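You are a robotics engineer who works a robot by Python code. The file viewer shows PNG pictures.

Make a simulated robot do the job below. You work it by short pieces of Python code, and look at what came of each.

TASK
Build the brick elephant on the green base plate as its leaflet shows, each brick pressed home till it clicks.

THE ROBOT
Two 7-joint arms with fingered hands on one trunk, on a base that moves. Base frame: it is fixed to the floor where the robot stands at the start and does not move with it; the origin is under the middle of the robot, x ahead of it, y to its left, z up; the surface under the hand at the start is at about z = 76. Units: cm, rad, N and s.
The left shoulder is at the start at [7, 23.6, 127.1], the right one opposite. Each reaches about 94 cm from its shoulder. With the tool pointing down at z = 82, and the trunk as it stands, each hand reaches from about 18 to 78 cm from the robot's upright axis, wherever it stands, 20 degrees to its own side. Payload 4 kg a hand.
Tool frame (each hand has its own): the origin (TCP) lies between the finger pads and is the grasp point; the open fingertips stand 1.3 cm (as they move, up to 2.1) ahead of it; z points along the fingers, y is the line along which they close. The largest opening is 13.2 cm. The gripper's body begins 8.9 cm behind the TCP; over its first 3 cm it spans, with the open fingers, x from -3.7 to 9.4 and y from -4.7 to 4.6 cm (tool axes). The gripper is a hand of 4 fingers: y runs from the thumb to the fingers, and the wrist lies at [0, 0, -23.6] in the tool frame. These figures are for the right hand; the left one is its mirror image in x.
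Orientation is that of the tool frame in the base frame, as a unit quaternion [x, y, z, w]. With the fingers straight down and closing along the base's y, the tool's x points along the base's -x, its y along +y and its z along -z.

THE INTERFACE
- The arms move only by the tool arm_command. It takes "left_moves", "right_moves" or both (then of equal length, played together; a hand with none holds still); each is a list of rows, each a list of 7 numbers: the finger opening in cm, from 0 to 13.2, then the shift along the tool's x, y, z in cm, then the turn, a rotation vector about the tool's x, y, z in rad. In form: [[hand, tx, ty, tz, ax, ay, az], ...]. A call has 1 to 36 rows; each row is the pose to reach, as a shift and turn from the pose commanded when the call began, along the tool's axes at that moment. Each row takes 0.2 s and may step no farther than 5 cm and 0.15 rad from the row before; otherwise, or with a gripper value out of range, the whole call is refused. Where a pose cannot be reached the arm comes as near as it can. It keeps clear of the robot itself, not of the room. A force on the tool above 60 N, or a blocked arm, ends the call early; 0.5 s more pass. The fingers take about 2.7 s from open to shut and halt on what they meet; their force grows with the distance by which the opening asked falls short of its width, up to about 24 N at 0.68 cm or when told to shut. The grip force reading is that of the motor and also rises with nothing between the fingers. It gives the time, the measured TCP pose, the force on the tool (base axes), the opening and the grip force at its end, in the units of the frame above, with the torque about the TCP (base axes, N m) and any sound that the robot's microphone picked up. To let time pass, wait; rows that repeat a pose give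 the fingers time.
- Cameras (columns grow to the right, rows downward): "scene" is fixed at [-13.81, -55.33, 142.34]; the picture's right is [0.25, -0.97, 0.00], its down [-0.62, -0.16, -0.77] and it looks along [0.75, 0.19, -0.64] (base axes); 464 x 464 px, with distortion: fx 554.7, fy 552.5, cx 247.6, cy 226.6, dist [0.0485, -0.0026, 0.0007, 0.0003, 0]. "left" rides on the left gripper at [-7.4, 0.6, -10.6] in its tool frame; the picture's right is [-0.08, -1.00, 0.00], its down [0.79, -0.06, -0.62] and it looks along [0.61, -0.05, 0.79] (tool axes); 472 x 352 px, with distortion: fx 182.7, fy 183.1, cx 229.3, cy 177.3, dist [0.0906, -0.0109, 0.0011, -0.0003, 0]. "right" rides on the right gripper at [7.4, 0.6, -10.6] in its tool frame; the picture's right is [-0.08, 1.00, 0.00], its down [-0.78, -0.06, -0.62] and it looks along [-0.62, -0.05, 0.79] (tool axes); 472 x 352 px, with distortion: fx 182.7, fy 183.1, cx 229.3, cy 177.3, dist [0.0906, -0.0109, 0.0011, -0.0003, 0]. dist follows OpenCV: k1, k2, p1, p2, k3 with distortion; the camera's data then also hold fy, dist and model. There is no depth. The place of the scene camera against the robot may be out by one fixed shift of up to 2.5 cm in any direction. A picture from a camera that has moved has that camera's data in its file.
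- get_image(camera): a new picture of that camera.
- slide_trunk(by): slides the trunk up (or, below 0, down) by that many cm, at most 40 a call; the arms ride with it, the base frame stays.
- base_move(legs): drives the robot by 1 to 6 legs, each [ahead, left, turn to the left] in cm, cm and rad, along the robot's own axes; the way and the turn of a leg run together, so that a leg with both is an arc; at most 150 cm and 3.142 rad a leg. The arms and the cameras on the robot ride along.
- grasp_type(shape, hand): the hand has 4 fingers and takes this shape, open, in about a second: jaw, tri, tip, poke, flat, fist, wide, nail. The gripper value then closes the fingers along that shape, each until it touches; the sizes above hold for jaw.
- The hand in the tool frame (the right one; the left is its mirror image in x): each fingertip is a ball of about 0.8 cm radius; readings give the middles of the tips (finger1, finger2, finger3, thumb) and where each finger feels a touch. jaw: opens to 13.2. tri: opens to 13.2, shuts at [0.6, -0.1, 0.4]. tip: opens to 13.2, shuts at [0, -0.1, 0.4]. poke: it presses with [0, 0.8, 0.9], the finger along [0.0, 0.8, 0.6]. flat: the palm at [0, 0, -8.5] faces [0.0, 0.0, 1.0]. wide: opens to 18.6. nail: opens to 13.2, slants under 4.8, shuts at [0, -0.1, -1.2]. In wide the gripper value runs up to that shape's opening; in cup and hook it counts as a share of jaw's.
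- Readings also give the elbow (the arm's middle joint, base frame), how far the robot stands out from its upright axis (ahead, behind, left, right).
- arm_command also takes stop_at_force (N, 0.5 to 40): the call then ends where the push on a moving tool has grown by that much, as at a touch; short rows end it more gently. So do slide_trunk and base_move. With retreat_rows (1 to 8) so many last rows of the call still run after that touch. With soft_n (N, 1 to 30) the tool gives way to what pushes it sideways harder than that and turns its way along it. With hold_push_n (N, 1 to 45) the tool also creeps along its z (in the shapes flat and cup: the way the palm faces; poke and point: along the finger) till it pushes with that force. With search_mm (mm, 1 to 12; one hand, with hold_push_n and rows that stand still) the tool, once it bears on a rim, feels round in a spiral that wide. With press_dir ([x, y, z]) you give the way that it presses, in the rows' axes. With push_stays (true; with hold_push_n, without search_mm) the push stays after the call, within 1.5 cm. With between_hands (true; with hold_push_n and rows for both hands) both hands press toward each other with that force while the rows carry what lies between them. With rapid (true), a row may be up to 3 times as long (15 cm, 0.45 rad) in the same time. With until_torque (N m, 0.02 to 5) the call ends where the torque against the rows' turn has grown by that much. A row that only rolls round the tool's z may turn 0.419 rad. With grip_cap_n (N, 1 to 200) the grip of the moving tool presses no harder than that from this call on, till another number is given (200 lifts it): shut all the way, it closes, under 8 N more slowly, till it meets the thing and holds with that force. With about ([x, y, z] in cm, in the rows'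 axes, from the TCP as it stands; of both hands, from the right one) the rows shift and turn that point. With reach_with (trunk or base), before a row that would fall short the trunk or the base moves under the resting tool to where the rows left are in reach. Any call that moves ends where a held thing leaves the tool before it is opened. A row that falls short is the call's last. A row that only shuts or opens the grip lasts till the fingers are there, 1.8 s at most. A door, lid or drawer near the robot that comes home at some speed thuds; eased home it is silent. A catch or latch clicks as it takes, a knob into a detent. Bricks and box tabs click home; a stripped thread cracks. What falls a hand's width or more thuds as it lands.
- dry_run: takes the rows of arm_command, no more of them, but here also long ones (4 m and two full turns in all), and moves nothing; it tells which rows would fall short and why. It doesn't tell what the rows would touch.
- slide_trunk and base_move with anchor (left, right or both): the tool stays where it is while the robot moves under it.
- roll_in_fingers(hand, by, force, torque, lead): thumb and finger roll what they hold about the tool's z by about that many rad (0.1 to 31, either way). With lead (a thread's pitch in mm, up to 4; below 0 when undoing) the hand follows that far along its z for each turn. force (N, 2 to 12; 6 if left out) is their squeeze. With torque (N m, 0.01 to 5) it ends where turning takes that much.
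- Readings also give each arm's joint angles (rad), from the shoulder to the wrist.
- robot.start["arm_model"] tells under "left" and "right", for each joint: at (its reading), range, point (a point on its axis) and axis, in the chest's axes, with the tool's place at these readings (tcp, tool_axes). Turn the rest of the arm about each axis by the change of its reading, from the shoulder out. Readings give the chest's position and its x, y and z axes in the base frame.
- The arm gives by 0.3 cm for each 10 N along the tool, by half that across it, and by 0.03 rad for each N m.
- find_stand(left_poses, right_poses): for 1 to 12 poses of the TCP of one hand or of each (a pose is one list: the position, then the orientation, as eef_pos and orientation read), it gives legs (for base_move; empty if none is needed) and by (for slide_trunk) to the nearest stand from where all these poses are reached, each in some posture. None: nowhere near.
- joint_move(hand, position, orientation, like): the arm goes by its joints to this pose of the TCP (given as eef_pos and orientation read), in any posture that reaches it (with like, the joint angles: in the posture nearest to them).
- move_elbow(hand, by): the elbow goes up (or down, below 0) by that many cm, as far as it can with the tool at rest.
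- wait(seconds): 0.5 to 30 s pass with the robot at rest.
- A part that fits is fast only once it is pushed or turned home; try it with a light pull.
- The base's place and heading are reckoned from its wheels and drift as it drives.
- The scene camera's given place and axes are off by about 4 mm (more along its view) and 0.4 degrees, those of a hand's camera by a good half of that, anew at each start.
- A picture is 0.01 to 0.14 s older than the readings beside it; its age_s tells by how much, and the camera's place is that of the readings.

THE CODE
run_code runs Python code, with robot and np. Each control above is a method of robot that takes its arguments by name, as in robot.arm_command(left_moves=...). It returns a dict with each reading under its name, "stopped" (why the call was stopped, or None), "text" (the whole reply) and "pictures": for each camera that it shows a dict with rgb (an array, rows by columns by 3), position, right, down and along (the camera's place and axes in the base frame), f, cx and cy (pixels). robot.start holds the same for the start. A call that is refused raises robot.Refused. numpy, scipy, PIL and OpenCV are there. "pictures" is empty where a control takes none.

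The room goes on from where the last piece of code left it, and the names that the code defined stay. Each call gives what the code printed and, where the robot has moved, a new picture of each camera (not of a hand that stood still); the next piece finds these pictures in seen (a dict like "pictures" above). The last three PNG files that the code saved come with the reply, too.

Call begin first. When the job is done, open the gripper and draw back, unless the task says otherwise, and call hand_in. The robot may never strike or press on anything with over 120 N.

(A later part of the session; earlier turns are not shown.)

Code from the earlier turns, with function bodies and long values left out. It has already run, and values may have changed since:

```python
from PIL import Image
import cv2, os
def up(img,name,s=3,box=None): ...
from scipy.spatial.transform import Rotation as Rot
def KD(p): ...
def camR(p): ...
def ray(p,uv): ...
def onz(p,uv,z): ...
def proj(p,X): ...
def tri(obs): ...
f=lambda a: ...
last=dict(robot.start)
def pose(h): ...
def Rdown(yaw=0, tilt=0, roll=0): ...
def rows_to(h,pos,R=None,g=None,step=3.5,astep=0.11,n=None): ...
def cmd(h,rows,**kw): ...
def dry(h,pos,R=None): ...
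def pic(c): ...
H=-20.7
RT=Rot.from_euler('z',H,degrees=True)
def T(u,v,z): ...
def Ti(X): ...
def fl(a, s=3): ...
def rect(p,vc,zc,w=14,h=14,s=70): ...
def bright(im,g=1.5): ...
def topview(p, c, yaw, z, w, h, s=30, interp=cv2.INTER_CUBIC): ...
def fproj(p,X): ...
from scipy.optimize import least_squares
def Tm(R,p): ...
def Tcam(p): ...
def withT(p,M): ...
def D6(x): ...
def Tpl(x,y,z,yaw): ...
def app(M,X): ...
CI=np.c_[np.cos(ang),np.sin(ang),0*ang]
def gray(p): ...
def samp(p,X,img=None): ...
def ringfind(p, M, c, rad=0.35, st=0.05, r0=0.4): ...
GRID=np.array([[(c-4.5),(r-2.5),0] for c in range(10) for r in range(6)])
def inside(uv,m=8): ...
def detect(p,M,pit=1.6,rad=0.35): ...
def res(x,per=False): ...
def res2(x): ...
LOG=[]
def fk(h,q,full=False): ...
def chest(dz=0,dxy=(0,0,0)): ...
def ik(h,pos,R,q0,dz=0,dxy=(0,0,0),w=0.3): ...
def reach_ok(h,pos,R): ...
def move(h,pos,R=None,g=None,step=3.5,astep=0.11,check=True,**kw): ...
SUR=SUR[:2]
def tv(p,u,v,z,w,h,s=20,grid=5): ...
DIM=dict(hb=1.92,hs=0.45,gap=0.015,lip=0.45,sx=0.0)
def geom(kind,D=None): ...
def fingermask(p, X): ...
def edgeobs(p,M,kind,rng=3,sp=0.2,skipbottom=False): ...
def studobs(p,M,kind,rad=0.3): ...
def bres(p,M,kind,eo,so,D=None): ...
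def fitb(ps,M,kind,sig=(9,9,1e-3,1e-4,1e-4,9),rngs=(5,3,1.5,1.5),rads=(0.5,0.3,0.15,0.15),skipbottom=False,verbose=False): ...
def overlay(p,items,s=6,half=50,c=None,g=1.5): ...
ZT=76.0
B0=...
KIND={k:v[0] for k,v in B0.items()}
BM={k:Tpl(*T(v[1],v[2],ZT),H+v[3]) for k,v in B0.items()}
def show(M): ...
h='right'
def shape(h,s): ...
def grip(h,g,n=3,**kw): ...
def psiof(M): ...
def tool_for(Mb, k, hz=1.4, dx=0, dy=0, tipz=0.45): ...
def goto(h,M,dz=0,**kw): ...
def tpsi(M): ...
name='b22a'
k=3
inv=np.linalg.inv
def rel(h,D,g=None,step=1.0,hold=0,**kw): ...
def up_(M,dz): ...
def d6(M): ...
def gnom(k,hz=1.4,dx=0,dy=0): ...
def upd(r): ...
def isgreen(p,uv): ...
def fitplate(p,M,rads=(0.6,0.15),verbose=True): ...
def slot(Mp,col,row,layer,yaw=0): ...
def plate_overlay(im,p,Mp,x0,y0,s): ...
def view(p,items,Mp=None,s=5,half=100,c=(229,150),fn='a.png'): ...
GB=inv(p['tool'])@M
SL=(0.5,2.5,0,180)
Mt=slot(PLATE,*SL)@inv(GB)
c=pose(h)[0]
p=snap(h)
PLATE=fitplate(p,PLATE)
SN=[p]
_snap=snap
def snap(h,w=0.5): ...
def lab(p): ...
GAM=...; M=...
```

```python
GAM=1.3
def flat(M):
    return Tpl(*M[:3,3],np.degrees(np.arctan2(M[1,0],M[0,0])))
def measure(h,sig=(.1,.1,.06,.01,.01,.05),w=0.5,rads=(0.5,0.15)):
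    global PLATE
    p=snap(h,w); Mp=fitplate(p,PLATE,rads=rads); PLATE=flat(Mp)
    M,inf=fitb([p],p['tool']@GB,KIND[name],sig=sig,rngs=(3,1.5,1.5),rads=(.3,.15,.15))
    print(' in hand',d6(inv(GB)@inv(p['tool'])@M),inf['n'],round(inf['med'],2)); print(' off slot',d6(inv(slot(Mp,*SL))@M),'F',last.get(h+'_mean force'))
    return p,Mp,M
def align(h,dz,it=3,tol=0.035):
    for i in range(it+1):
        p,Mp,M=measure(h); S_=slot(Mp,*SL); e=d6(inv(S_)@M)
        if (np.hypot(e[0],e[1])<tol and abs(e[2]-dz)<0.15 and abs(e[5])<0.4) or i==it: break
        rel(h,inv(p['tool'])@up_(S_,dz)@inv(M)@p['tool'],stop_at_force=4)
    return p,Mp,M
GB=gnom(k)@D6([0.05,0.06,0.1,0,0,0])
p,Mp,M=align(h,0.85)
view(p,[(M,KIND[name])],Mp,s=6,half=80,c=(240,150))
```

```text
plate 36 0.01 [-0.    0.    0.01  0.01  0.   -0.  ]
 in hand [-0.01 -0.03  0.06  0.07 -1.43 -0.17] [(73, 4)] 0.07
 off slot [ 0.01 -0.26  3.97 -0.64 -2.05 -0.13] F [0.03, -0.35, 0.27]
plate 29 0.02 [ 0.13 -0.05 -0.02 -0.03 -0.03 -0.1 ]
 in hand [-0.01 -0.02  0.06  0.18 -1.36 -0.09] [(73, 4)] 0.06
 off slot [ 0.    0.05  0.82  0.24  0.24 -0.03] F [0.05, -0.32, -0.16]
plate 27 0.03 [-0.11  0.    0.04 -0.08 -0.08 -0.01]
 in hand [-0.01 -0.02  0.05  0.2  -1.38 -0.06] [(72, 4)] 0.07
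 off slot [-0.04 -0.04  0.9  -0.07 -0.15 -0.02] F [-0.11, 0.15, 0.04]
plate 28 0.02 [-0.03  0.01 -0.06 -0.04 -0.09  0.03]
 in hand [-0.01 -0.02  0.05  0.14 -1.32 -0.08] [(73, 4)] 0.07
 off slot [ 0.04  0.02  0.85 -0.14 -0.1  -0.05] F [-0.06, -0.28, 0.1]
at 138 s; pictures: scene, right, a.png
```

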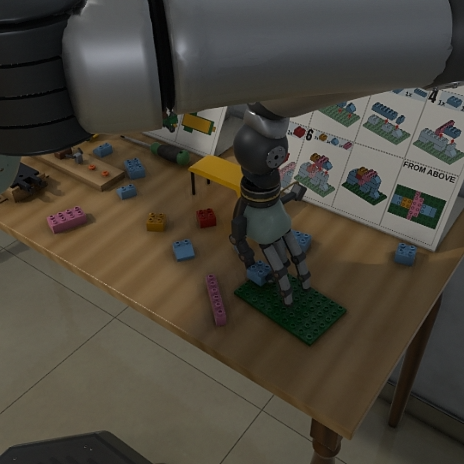

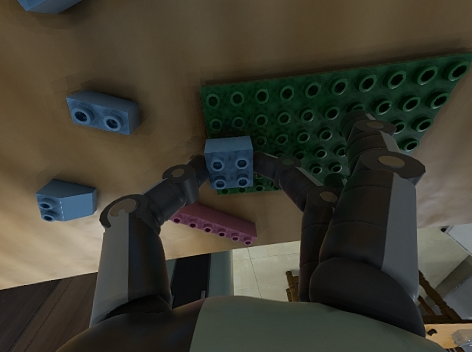

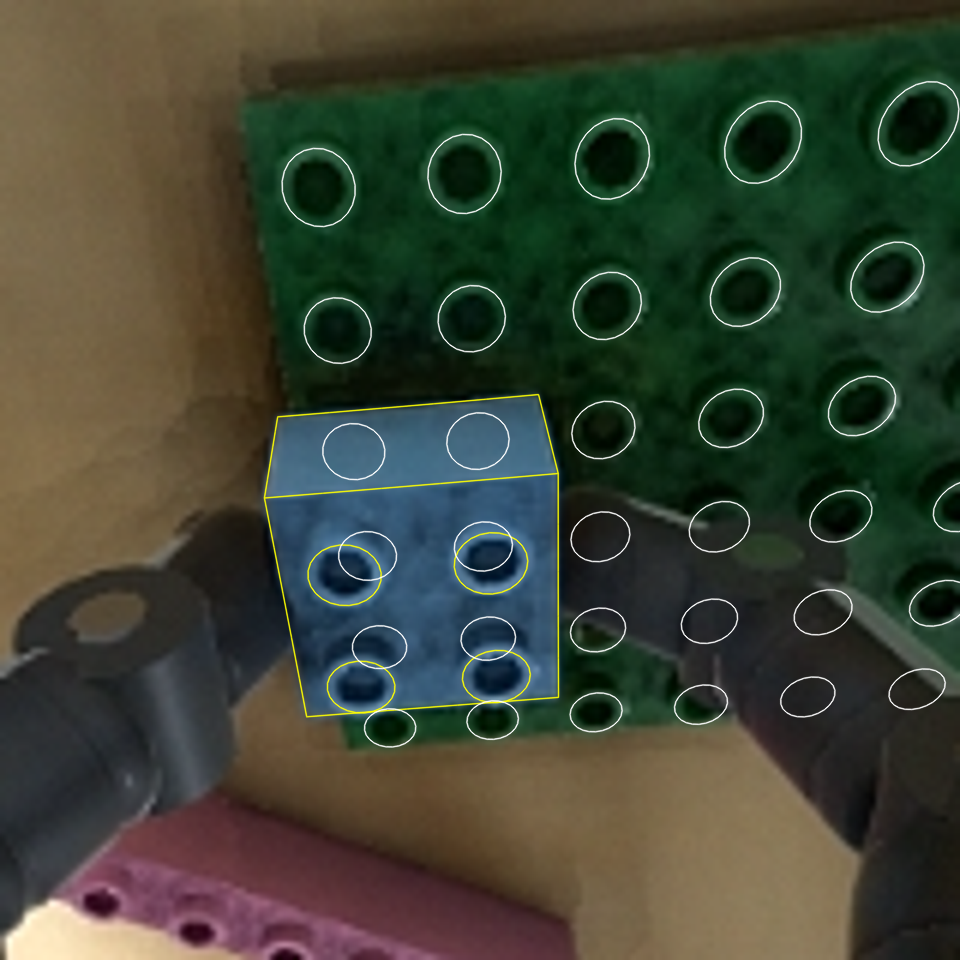

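```python
print(Ti(app(p['tool'],p['tips'])))
def down(h,p,d,**kw): return rel(h,inv(p['tool'])@up_(p['tool'],-d),step=0.1,**kw)
r=down(h,p,1.0,stop_at_force=6); print(r['right_contact_force'],r['right_touch'])
p,Mp,M=measure(h)
view(p,[(M,KIND[name])],Mp,s=6,half=80,c=(240,150))
```

```text
[[ 64.58 -30.31  78.78]
 [ 63.07 -24.4   78.51]
 [ 59.96 -29.9   78.87]
 [ 63.67 -20.27  78.75]]
   >> stopped in row 10 (right hand): the force on the tool changed by as much as was asked; the commanded pose now lies on the row's line, as far along as the tool got
STOPPED: stopped in row 10 (right hand): the force on the tool changed by as much as was asked; the commanded pose now lies on the row's line, as far along as the tool got
[-1.2, -0.3, 1.6] [None, [0.03, 1.56, 0.54], None, [-0.01, -1.65, 0.25]]
plate 29 0.04 [-0.08  0.04  0.1  -0.17 -0.08 -0.12]
 in hand [ 0.   -0.02  0.06  0.34 -1.39 -0.41] [(50, 4)] 0.06
 off slot [ 0.02  0.07  0.23 -0.09 -0.05 -0.3 ] F [-0.15, -0.33, 1.88]
at 141 s; pictures: scene, right, a.png
```

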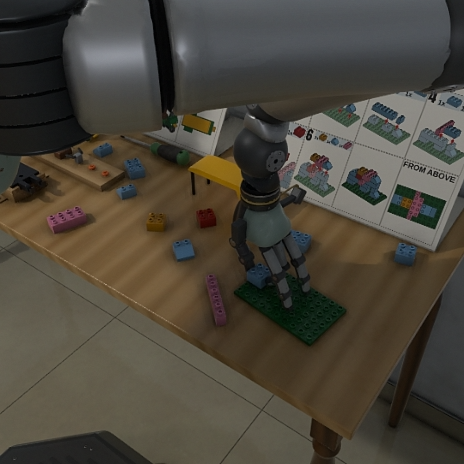

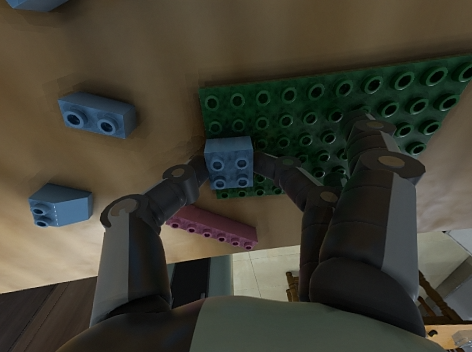

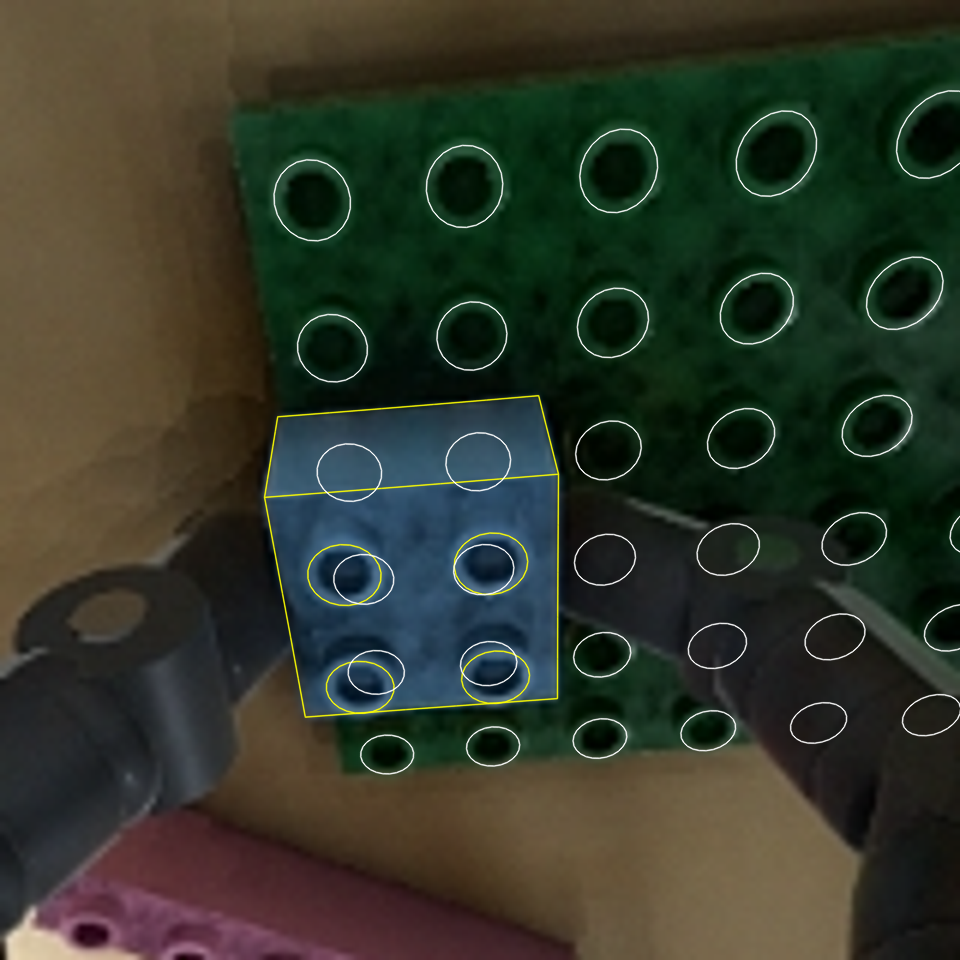

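```python
r=down(h,p,0.9,stop_at_force=20,hold=2); print(r['text'])
p,Mp,M=measure(h)
view(p,[(M,KIND[name])],Mp,s=6,half=80,c=(240,150))
```

```text
time: 143.7
left_eef_pos: [73.97, 20.14, 97.96]
left_orientation: [0.181, 0.983, 0.0, -0.001]
left_contact_force: [-0.3, 0.5, -0.5]
left_mean force: [0.32, 0.13, -0.47]
left_moment: [0.02, 0.02, -0.03]
left_finger_gap: 13.17
left_gripper_force: 0.1
left_shape: jaw
left_fingertips: [[-2.33, 7.37, 0.54], [0.02, 7.45, 0.49], [2.32, 7.42, 0.53], [0.03, -7.66, 0.32]]
left_joint angles: [2.503, 1.368, -2.536, 2.056, -1.457, 0.122, -2.531]
left_elbow: [54.49, 40.75, 132.3]
right_eef_pos: [51.28, -43.35, 78.13]
right_orientation: [0.968, -0.251, -0.001, 0.015]
right_contact_force: [-2.6, -0.5, 16.7]
right_mean force: [-2.45, -1.44, 16.9]
right_moment: [-0.12, 0.14, -0.06]
right_finger_gap: 2.88
right_gripper_force: 24.2
right_shape: tip
right_fingertips: [[2.35, 7.62, 0.42], [-0.05, 1.97, 0.34], [-2.32, 7.84, 0.42], [0.01, -2.18, 0.22]]
right_touch: [-, [0.06, 1.71, 0.55], -, [0.01, -1.59, 0.15]]
right_joint angles: [1.559, 0.721, -2.171, 1.991, -1.033, -0.257, -1.792]
right_elbow: [37.66, -61.5, 124.89]
right joints allow a turn about the tool's z of: [4.887, -1.222]
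trunk travel left (down, up): [-74.8, 19.2]
robot x, y, heading: [20.54, -7.95, -0.362]
stands out: [51.1, 28.8, 65.0, 52.4]
chest position: [20.97, -7.75, 126.86]
chest axes: [[0.9346, -0.3558, -0.0014], [0.3558, 0.9346, -0.0013], [0.0018, 0.0007, 1.0]]
plate 29 0.03 [ 0.07 -0.01 -0.08 -0.18 -0.08  0.02]
 in hand [-0.02  0.01  0.17  1.32  0.11 -0.06] [(51, 4)] 0.07
 off slot [ 0.02  0.08 -0.01  0.73  1.63 -0.  ] F [-2.76, -1.04, 16.82]
at 144 s; pictures: scene, right, a.png
```

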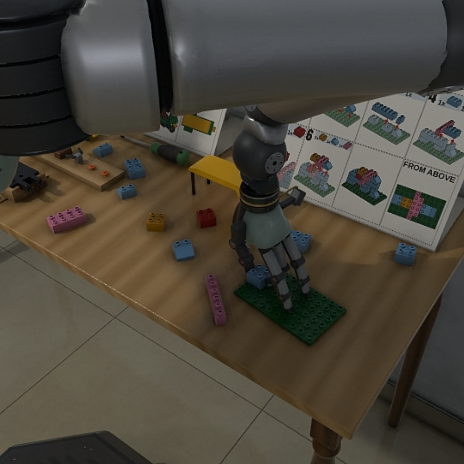

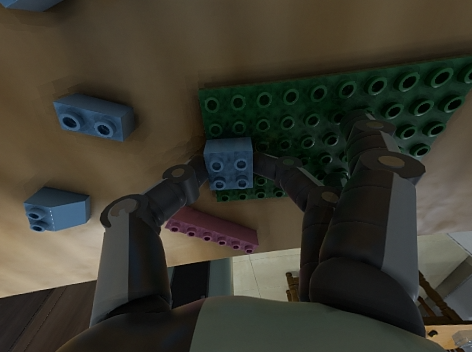

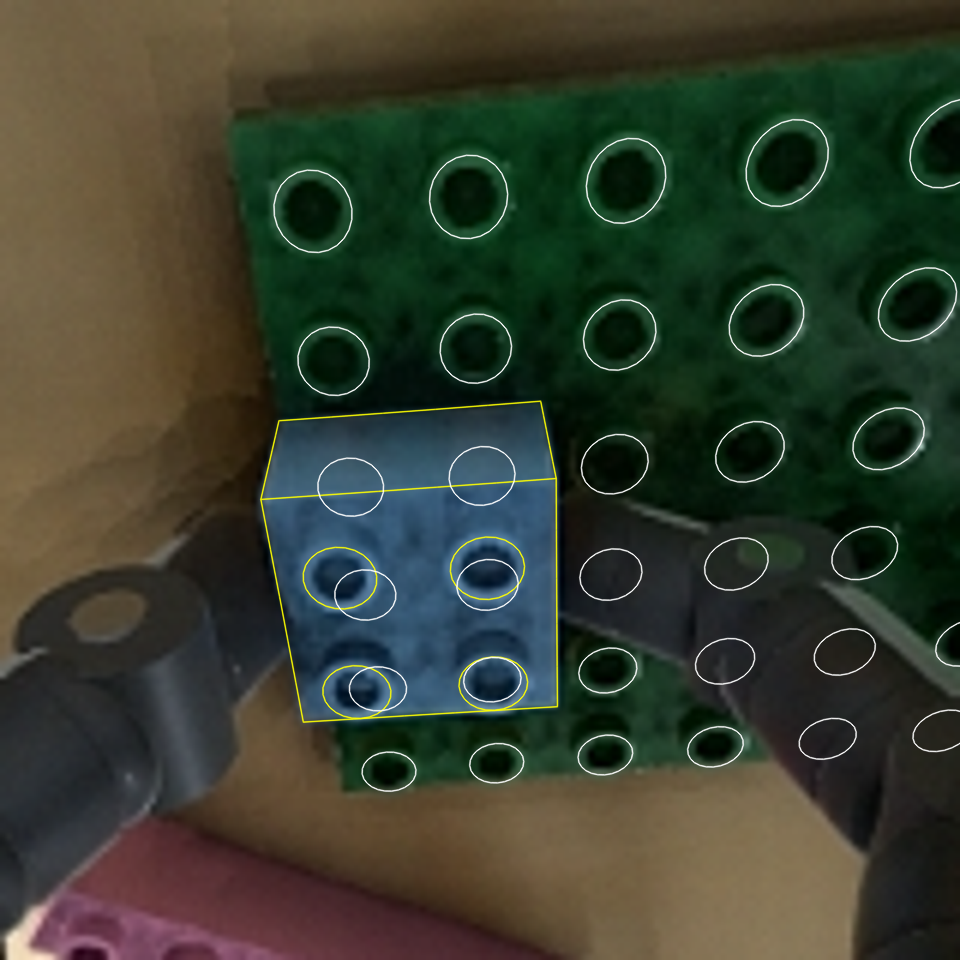

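```python
r=rel(h,D6([0,0,-0.45,0,0,0]),hold=2); print(r['right_mean force'])
r=grip(h,4.4,4); print(r['right_fingertips'])
r=rel(h,D6([0,0,-3,0,0,0]))
def placed(h,nm,SLx,sig=(.3,.3,.3,.03,.03,.05),p=None):
    global PLATE
    if p is None: p=snap(h)
    Mp=fitplate(p,PLATE); PLATE=flat(Mp); S_=slot(Mp,*SLx)
    M,inf=fitb([p],S_,KIND[nm],sig=sig,rngs=(3,1.5,1.5),rads=(.3,.15,.15)); print(nm,'off slot',d6(inv(S_)@M),inf['n'],round(inf['med'],2)); return p,Mp,M
p,Mp,M=placed(h,name,SL)
view(p,[(M,KIND[name])],Mp,s=6,half=80,c=(240,130))
r=grip(h,0,4); print(r['right_fingertips'],r['right_gripper_force'])
```

```text
[-1.25, -0.51, 6.04]
[[2.29, 10.24, -1.23], [-0.06, 3.1, 0.49], [-2.28, 10.04, -1.07], [0.02, -3.16, 0.27]]
plate 36 0.07 [-0.68  0.03  0.05 -0.11 -0.06 -0.04]
b22a off slot [ 0.05  0.06 -0.02  1.16  0.96  0.22] [(18, 2)] 0.06
[[2.31, 8.68, -0.1], [0.02, 0.54, 0.35], [-2.29, 8.93, -0.22], [0.05, -0.62, 0.2]] 24.0
at 153 s; pictures: scene, right, a.png
```

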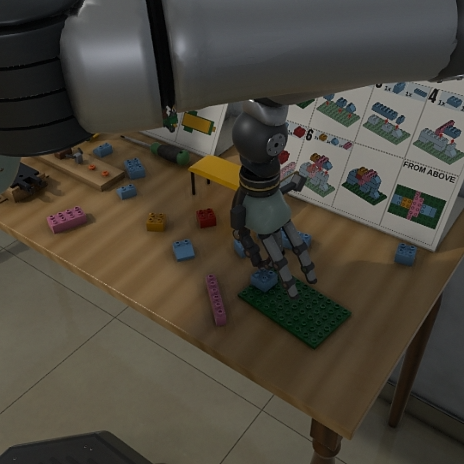

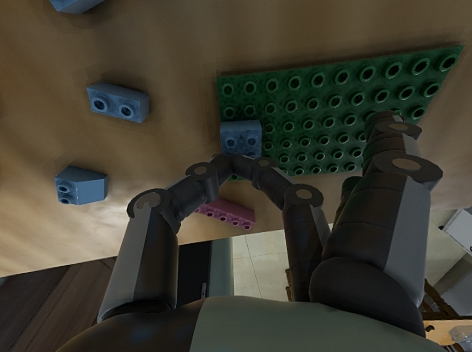

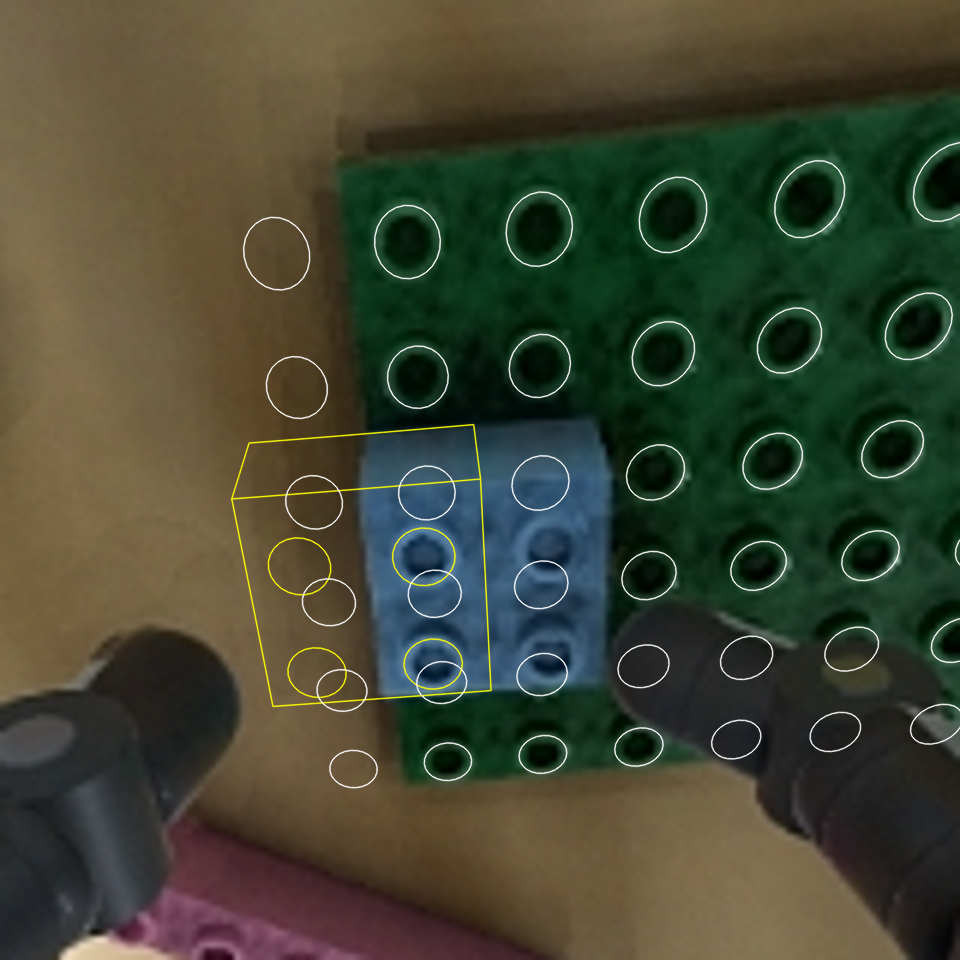

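```python
_fitplate=fitplate
def greenimg(p):
    if 'gi' not in p:
        b=cv2.blur(p['rgb'].astype(np.float32),(3,3)); p['gi']=((b[...,1]>1.35*b[...,0])&(b[...,1]>1.1*b[...,2])).astype(float)
    return p['gi']
def lattice(p,M):
    g=np.arange(-14,14,0.4)+0.2; gx,gy=np.meshgrid(g,g); X=np.c_[gx.ravel(),gy.ravel(),np.full(gx.size,-0.4)]
    W=app(M,X); uv=fproj(p,W); ok=inside(uv,1); gr=samp(p,W,greenimg(p))*ok
    sc={(i,j):gr[(np.abs(X[:,0]-1.6*i)<8)&(np.abs(X[:,1]-1.6*j)<4.8)].sum()-0.5*(abs(i)+abs(j))*8 for i in range(-3,4) for j in range(-3,4)}
    return max(sc,key=sc.get)
def fitplate(p,M,rads=(0.6,0.15),verbose=True):
    M1=_fitplate(p,M,rads,False); i,j=lattice(p,M1)
    if (i,j)!=(0,0): print('   LATTICE SHIFT',i,j)
    M2=_fitplate(p,M1@Tpl(1.6*i,1.6*j,0,0),(0.15,),False)
    if verbose: print('plate moved',d6(inv(M)@M2))
    return M2
p,Mp,M=placed(h,name,SL,p=p)
view(p,[(M,KIND[name])],Mp,s=6,half=80,c=(240,130))
```

```text
LATTICE SHIFT 1 0
plate moved [ 1.6  -0.   -0.01 -0.18 -0.18  0.02]
b22a off slot [-0.01  0.06  0.04  1.09  2.29  0.13] [(57, 4)] 0.06
at 153 s; pictures: a.png
```

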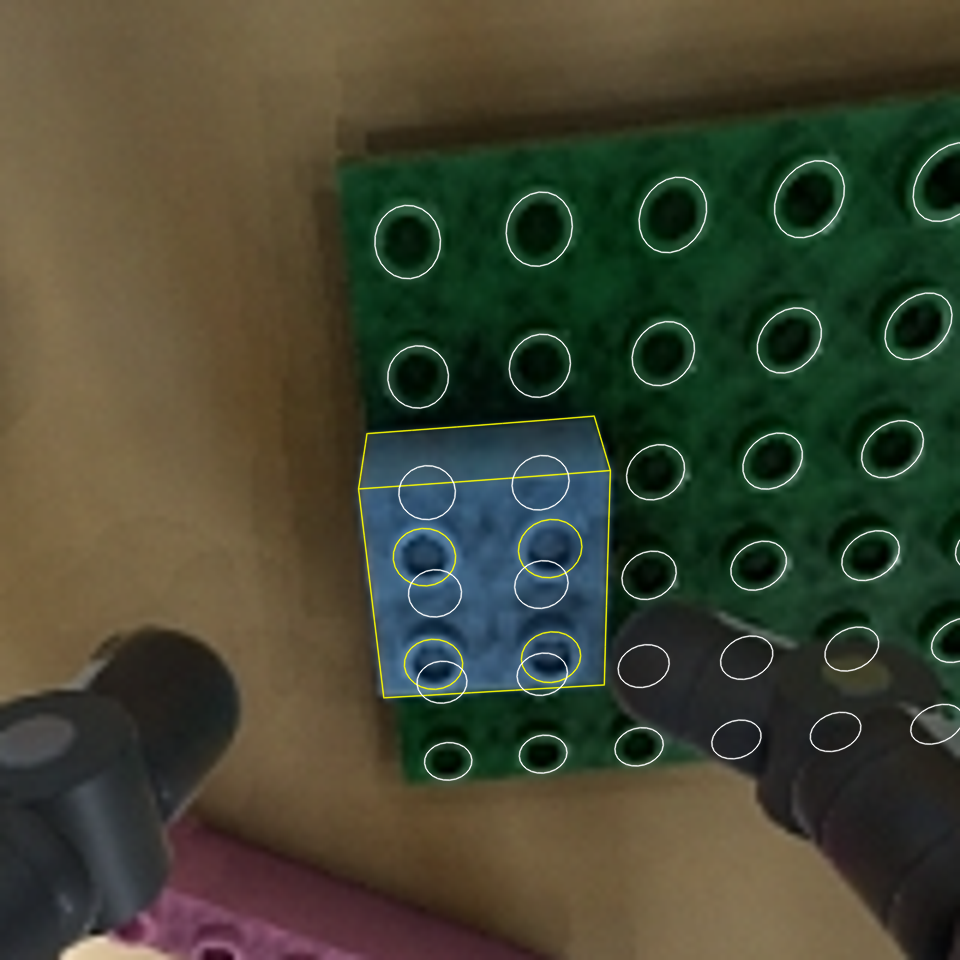

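```python
def press_pose(Mp,SLx,psi,dx=0,dy=0,above=0.5):
    S_=flat(slot(Mp,*SLx)); return Tm(Rdown(H+psi),app(S_,[dx,dy,1.92+0.45+1.0+above]))
psiP=lambda k: (show(PLATE)[3]+90*k-180+110)%360-110
print([psiP(i) for i in range(4)])
p=snap(h); Mp=fitplate(p,PLATE)
r=rel(h,inv(p['tool'])@press_pose(Mp,SL,psiP(1)),stop_at_force=3)
p=snap(h); Mp=fitplate(p,PLATE); print(d6(inv(p['tool'])@press_pose(Mp,SL,psiP(1))))
r=rel(h,inv(p['tool'])@press_pose(Mp,SL,psiP(1),above=-0.5),step=0.15,stop_at_force=4); print(r['right_contact_force'],r['right_eef_pos'],r.get('right_touch'))
for i in range(3):
    r=rel(h,D6([0,0,0.3,0,0,0]),step=0.1,hold=2); print(r['right_mean force'],r['right_eef_pos'],r['right_fingertips'][1::2],r['right_moment'])
```

```text
[np.float64(81.60126449723003), np.float64(171.60126449723003), np.float64(-98.39873550276995), np.float64(-8.398735502769966)]
plate moved [-0.   -0.    0.   -0.07 -0.13 -0.04]
plate moved [-0.13 -0.    0.01 -0.12 -0.03 -0.01]
[ 0.   -0.05 -0.03  0.27  0.14  0.17]
   >> stopped in row 3 (right hand): the force on the tool changed by as much as was asked; the commanded pose now lies on the row's line, as far along as the tool got
STOPPED: stopped in row 3 (right hand): the force on the tool changed by as much as was asked; the commanded pose now lies on the row's line, as far along as the tool got
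[0.6, -0.5, 0.6] [50.87, -44.25, 80.25] None
[-0.9, -0.44, 6.6] [50.88, -44.21, 80.21] [[0.02, 0.54, 0.35], [0.05, -0.62, 0.2]] [0.01, -0.02, 0.02]
[-2.76, -0.51, 14.73] [50.99, -44.08, 80.23] [[0.02, 0.54, 0.35], [0.05, -0.62, 0.2]] [0.03, 0.01, -0.02]
   >> heard: click
[-2.17, -0.94, 19.43] [50.97, -44.16, 80.09] [[0.02, 0.54, 0.35], [0.03, -0.51, 0.11]] [0.01, -0.01, 0.0]
at 159 s; pictures: scene, right
```

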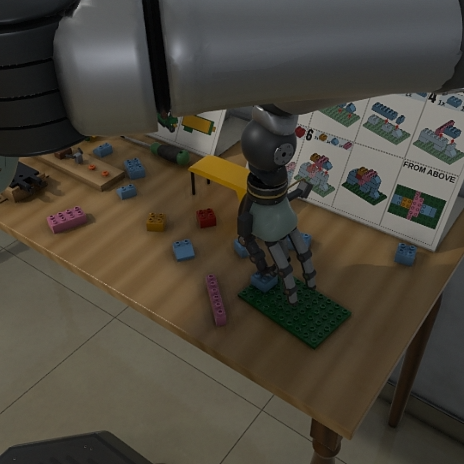

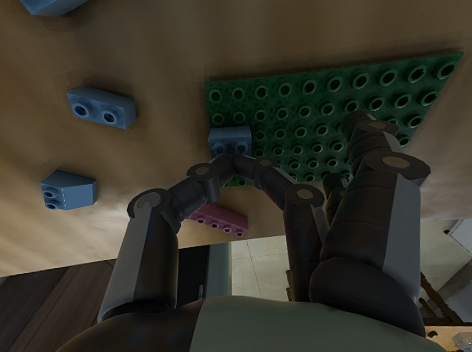

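```python
r=rel(h,D6([0,0,-3.5,0,0,0])); grip(h,6,3)
p,Mp,M=placed(h,name,SL)
view(p,[(M,KIND[name])],Mp,s=8,half=60,c=(235,115))
DONE={'b22a':SL}
def hand_map(Mt_list,fn='b.png'):
    s=14; im=np.full((50*s,92*s,3),235,np.uint8)
    px=lambda X:np.round(np.c_[(42-Ti(X)[:,1])*s,(94-Ti(X)[:,0])*s]).astype(np.int32)
    cv2.fillPoly(im,[px(app(PLATE,[[-8,-4.8,0],[8,-4.8,0],[8,4.8,0],[-8,4.8,0]]))],(60,160,60))
    for nm in BM:
        M_=slot(PLATE,*DONE[nm]) if nm in DONE else BM[nm]; a,b=KIND[nm][0]*.8,KIND[nm][1]*.8
        cv2.fillPoly(im,[px(app(M_,[[-a,-b,0],[a,-b,0],[a,b,0],[-a,b,0]]))],(90,140,220)); cv2.putText(im,nm,tuple(int(x) for x in px(M_[None,:3,3])[0]),0,0.4,(0,0,0))
    for (u0,u1,v0,v1) in [(76,84,-12.5,4),(67.5,75,18.5,42),(83,88,11,31),(88,94,-44,0),(89,94,7,42),(52,64,24,40),(44,47.5,-46,42)]:
        cv2.polylines(im,[px(RT.apply([[u0,v0,0],[u1,v0,0],[u1,v1,0],[u0,v1,0]]))],True,(120,80,0),2)
    for Mt_,w in Mt_list:
        for q in [(0,w/2+.8),(0,-w/2-.8),(2.3,7.7),(-2.3,7.7),(2.3,10.2),(-2.3,10.2)]:
            cv2.circle(im,tuple(int(x) for x in px(app(Mt_,[[q[0],q[1],0]]))[0]),int(.85*s),(220,0,0),2)
        cv2.circle(im,tuple(int(x) for x in px(app(Mt_,[[7.4,.6,0]]))[0]),int(2*s),(0,0,0),1)
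    Image.fromarray(im).save(fn)
for nm in ('slA','b22r'): print(nm,[round(tpsi(tool_for(BM[nm],k_))) for k_ in range(4)])
hand_map([(tool_for(BM['slA'],0),5),(tool_for(BM['b22r'],2),5)])
```

```text
plate moved [-0.1   0.01 -0.02 -0.03 -0.04 -0.12]
b22a off slot [-0.    0.03  0.    0.83  0.25 -0.13] [(61, 4)] 0.09
slA [55, 145, 235, -35]
b22r [192, -78, 12, 102]
at 162 s; pictures: scene, right, a.png, b.png
```

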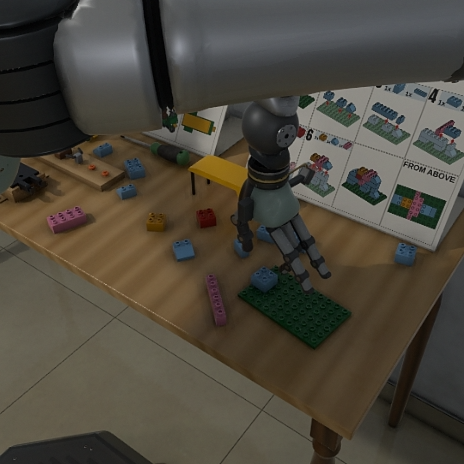

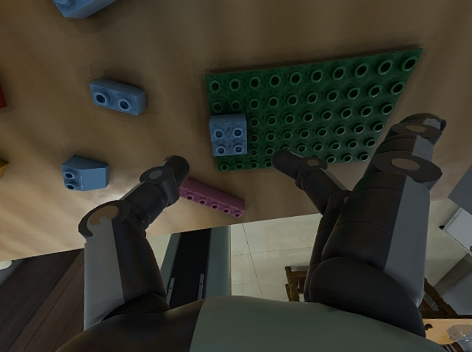

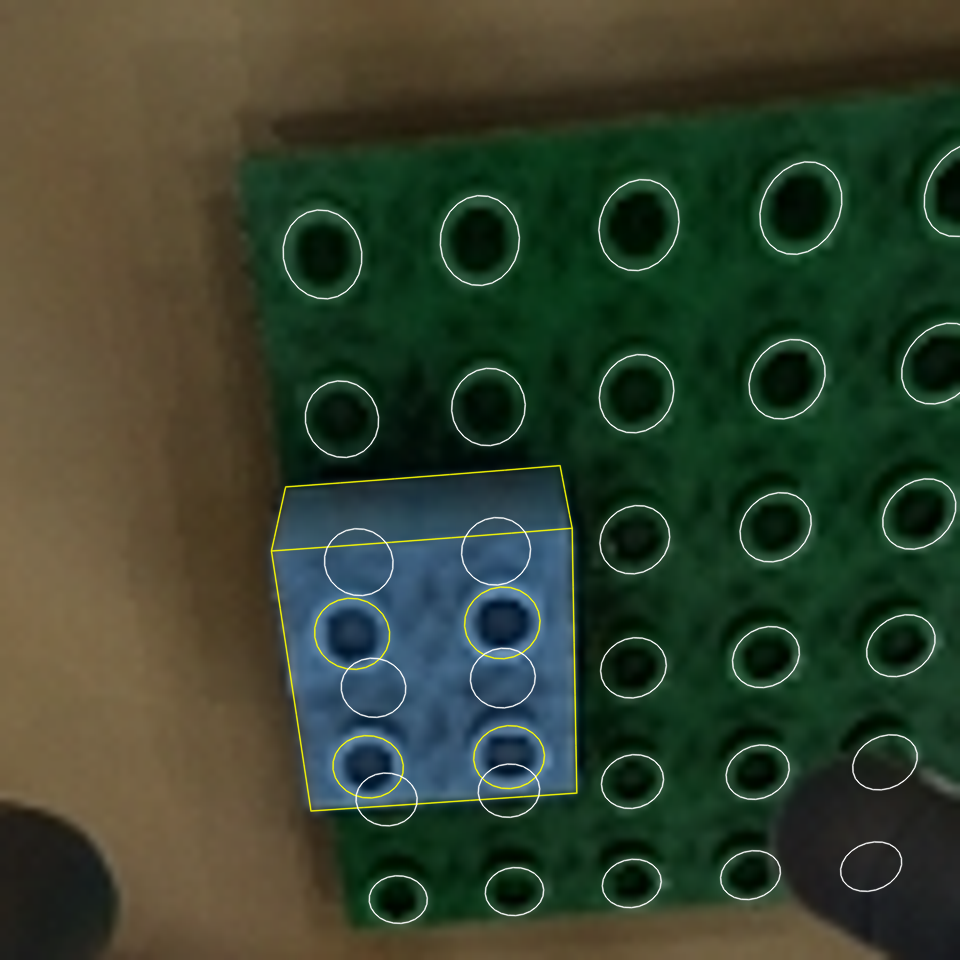

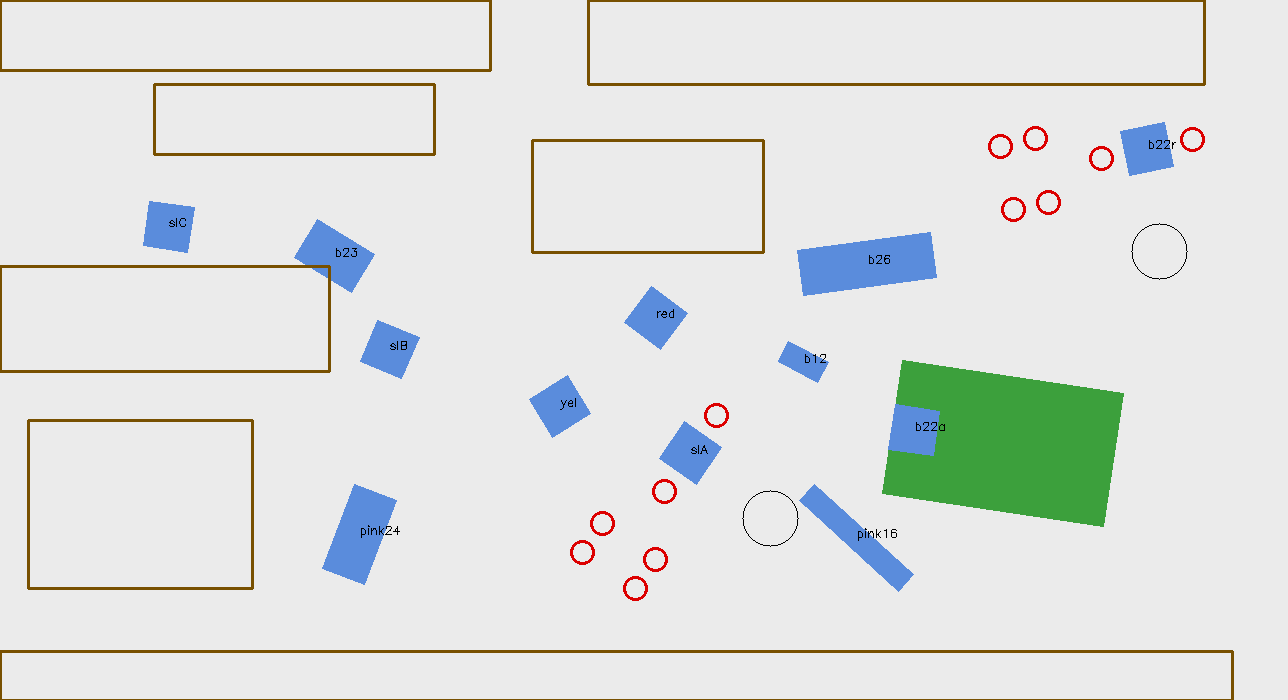

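```python
def travel(h,Mt,z=88,dz=4.5):
    c,R=pose(h); R1_=Rot.from_matrix(Mt[:3,:3])
    if c[2]<z-0.5: move(h,[c[0],c[1],z])
    a0=tpsi(Tm(R,c)); a1=tpsi(Mt); c=pose(h)[0]
    if abs(a1-a0)>150:
        move(h,[*((c[:2]+Mt[:2,3])/2),z],Rdown(H+(a0+a1)/2))
    move(h,[*Mt[:2,3],max(z,Mt[2,3]+dz)],R1_)
    if dz is not None and Mt[2,3]+dz<z: goto(h,Mt,dz)
def look(h,nm,zs=0.12):
    p=snap(h); M0=BM[nm].copy(); M0[2,3]=75.97
    M,inf=fitb([p],M0,KIND[nm],sig=(9,9,zs,1e-4,1e-4,9)); BM[nm]=M; print(nm,show(M),inf['n'],round(inf['med'],2)); return p,M
def approach(h,nm,k,hz=1.5,dx=0,dy=0,tol=0.07):
    p,M=look(h,nm)
    rel(h,inv(p['tool'])@tool_for(M,k,hz,dx,dy),stop_at_force=3)
    for i in range(4):
        p,M=look(h,nm); D=inv(p['tool'])@tool_for(M,k,hz,dx,dy); e=d6(D); print('  err',e,last[h+'_mean force'],last.get(h+'_touch') if (h+'_touch') in LOG[-1] else '')
        if (abs(e[0])<tol and abs(e[1])<1.7*tol and abs(e[2])<tol and np.abs(e[3:]).max()<0.6) or i==3: break
        rel(h,D,stop_at_force=3)
    return p,M
def pinch(h,nm,k,w,hz=1.5,dx=0,dy=0,lift=3):
    global GB
    grip(h,w+0.6,2); r=grip(h,max(w-1.3,0),4)
    print('grip',r[h+'_finger_gap'],r[h+'_gripper_force'],r.get(h+'_touch'),r[h+'_fingertips'],r[h+'_mean force'])
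    rel(h,D6([0,0,-lift,0,0,0]))
    p=snap(h); G0=gnom(k,hz,dx,dy)
    M,inf=fitb([p],p['tool']@G0,KIND[nm],sig=(.3,.3,.2,.03,.03,.1),verbose=True); GB=inv(p['tool'])@M
    print('in hand vs plan',d6(inv(G0)@GB)); print('tips in brick frame',app(inv(GB),p['tips']))
    return p,M
name='b22r';k=2
grip(h,5.4,2)
travel(h,tool_for(BM[name],k,1.5))
p,M=approach(h,name,k)
view(p,[(M,KIND[name])],s=6,half=80,c=(230,150))
```

```text
b22r [ 83.57 -40.05  75.82  11.72  -0.     0.  ] [(63, 4)] 0.12
b22r [ 83.59 -40.05  75.81  11.44  -0.    -0.  ] [(59, 4)] 0.15
  err [-0.01  0.04 -0.04 -0.06 -0.11  0.4 ] [-0.1, -0.12, 0.07]
at 175 s; pictures: scene, right, a.png
```

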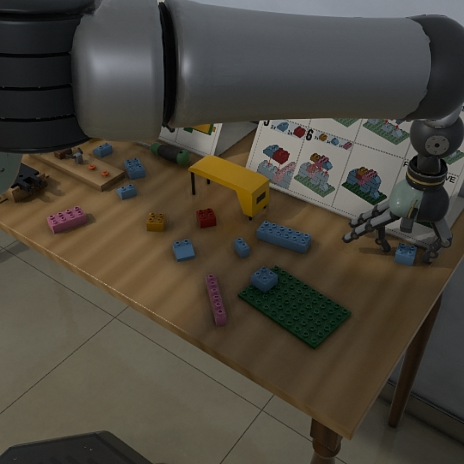

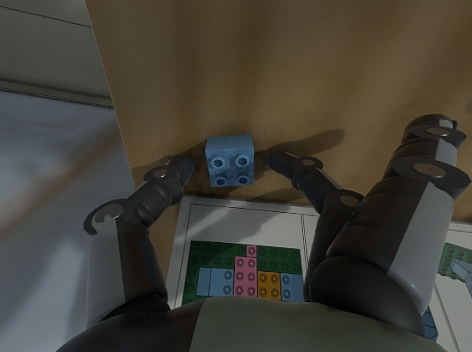

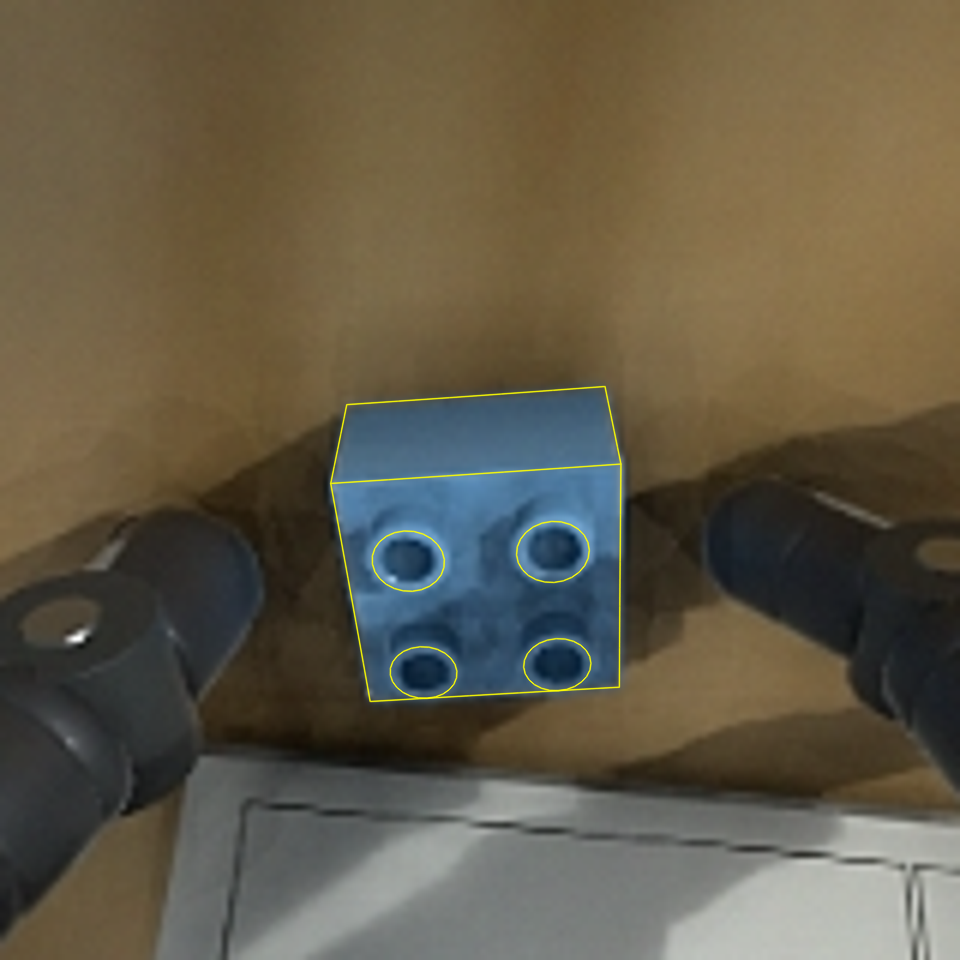

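```python
rel(h,D6([0,0,-0.1,0,0,0]))
p,M=pinch(h,name,k,3.2,hz=1.6)
view(p,[(M,KIND[name])],s=6,half=80,c=(230,150),fn='b.png')
for yw in (0,90,180,270): print(yw,tpsi(slot(PLATE,4.5,2.5,0,yw)@inv(GB)))
hand_map([(slot(PLATE,4.5,2.5,0,180)@inv(GB),3.2),(slot(PLATE,4.5,2.5,0,0)@inv(GB),3.2)],'c.png')
```

```text
grip 2.77 24.3 [None, [0.06, 1.61, 0.34], None, [-0.02, -1.46, 0.31]] [[2.3, 8.0, 0.23], [0.0, 2.11, 0.37], [-2.3, 8.2, 0.25], [-0.04, -2.18, 0.33]] [-0.13, -0.1, 0.04]
[(51, 4)] 0.06
in hand vs plan [ 0.01  0.05  0.04 -0.59  0.26 -0.17]
tips in brick frame [[-2.28  7.78  1.71]
 [-0.03  2.04  1.66]
 [ 2.25  7.8   1.83]
 [ 0.03 -2.25  1.65]]
0 -98.35310633463004
90 -8.353106334630027
180 81.64689366536993
270 171.64689366536993
at 180 s; pictures: scene, right, b.png, c.png
```

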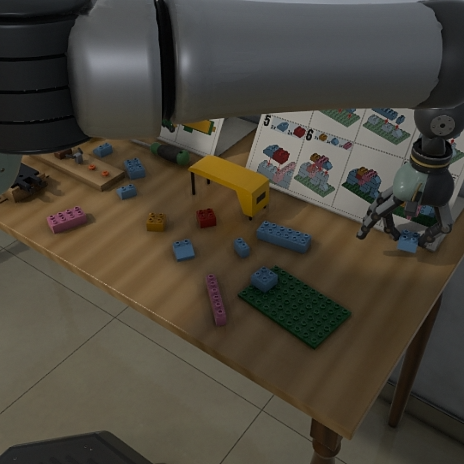

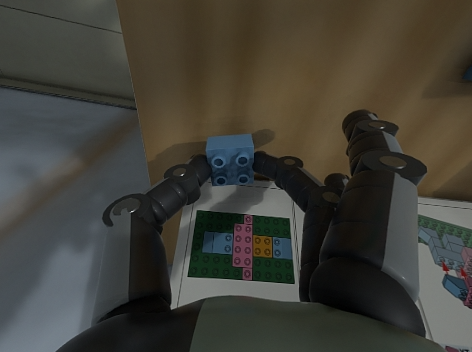

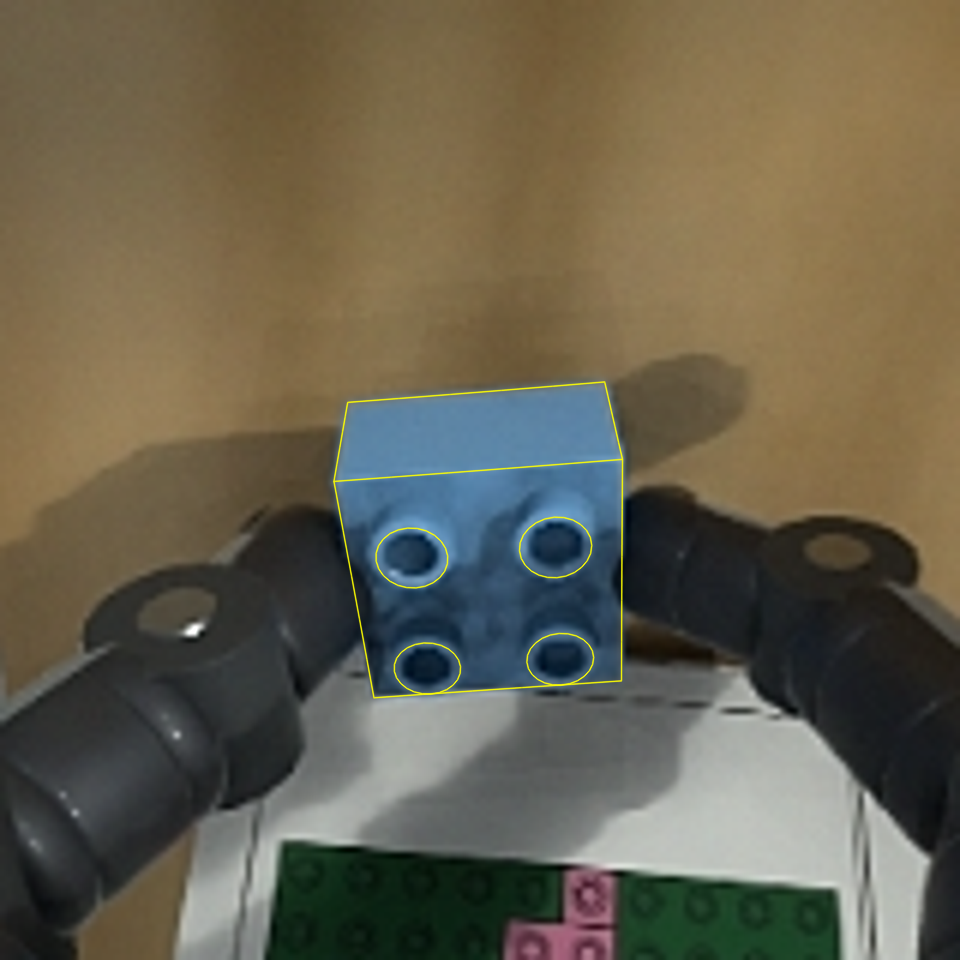

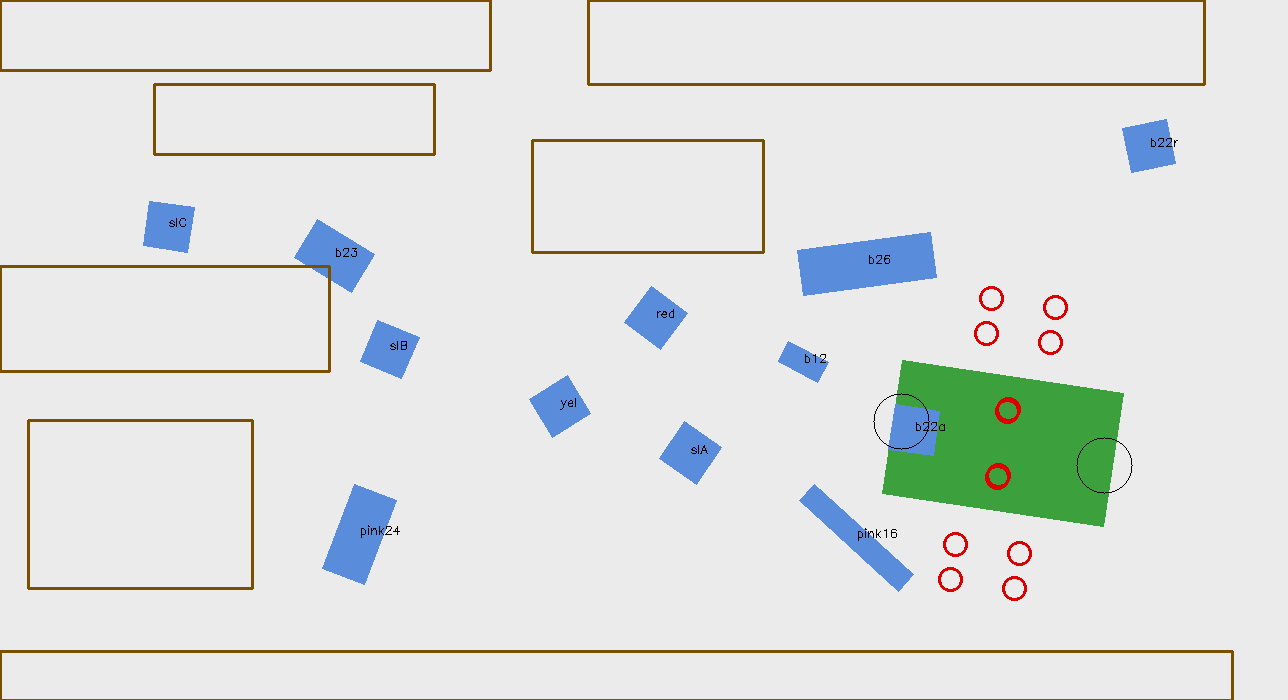

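```python
def want_tool(p,M,S_):
    # vertical tool that brings the brick's foot centre and yaw to S_
    Gm=inv(p['tool'])@M; Wt=S_@inv(Gm); e=d6(inv(S_)@M)
    Rv_=Rdown(np.degrees(np.arctan2(Wt[1,0],Wt[0,0]))-180).as_matrix()
    # keep the plate's apparent tilt (cancels pose reading errors)
    Rv_=S_[:3,:3]@flat(S_)[:3,:3].T@Rv_
    return Tm(Rv_,S_[:3,3]-Rv_@Gm[:3,3])
def align(h,dz,it=4,tol=0.05):
    for i in range(it+1):
        p,Mp,M=measure(h); S_=slot(Mp,*SL); e=d6(inv(S_)@M)
        if (np.hypot(e[0],e[1])<tol and abs(e[2]-dz)<0.2 and abs(e[5])<0.5) or i==it: break
        r=rel(h,inv(p['tool'])@want_tool(p,M,up_(S_,dz)),stop_at_force=4)
        if r['stopped']: return measure(h)
    return p,Mp,M
def seat(h,p,M,Mp,f=4):
    e=d6(inv(slot(Mp,*SL))@M)
    r=down(h,p,e[2]+0.15,stop_at_force=f); print(r[h+'_contact_force'],r.get(h+'_touch'))
    return measure(h)
SL=(4.5,2.5,0,180)
Mt=slot(PLATE,*SL)@inv(GB); Mt=Tm(Rdown(H+tpsi(Mt)),Mt[:3,3])
c=pose(h)[0]; move(h,T(74,-37,86))
travel(h,Mt,z=86,dz=3.5)
p,Mp,M=align(h,0.85)
p,Mp,M=seat(h,p,M,Mp)
view(p,[(M,KIND[name])],Mp,s=6,half=80,c=(230,150))
```

```text
plate moved [ 0.09 -0.11  0.05  0.09 -0.23  0.04]
 in hand [ 0.   -0.   -0.   -0.18 -0.2   0.07] [(51, 4)] 0.07
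 off slot [ 0.21 -0.18  3.44 -0.78 -0.11  0.25] F [-0.41, 0.0, 0.01]
plate moved [ 0.06  0.1   0.05  0.07 -0.11 -0.  ]
 in hand [-0.01 -0.    0.05 -0.27 -1.2  -0.14] [(48, 4)] 0.1
 off slot [-0.03 -0.02  0.92 -0.85 -0.88 -0.36] F [0.13, 0.06, -0.47]
   >> stopped in row 11 (right hand): the force on the tool changed by as much as was asked; the commanded pose now lies on the row's line, as far along as the tool got
STOPPED: stopped in row 11 (right hand): the force on the tool changed by as much as was asked; the commanded pose now lies on the row's line, as far along as the tool got
[0.2, 0.1, 2.1] [None, [-0.02, 1.74, 0.42], None, [-0.03, -1.55, 0.35]]
plate moved [ 0.05  0.08 -0.12  0.09  0.03 -0.09]
 in hand [-0.01  0.02  0.07 -0.31 -1.45 -0.09] [(66, 4)] 0.07
 off slot [ 0.08 -0.02  0.26 -0.87 -1.05 -0.21] F [0.01, 0.82, 1.47]
at 192 s; pictures: scene, right, a.png
```

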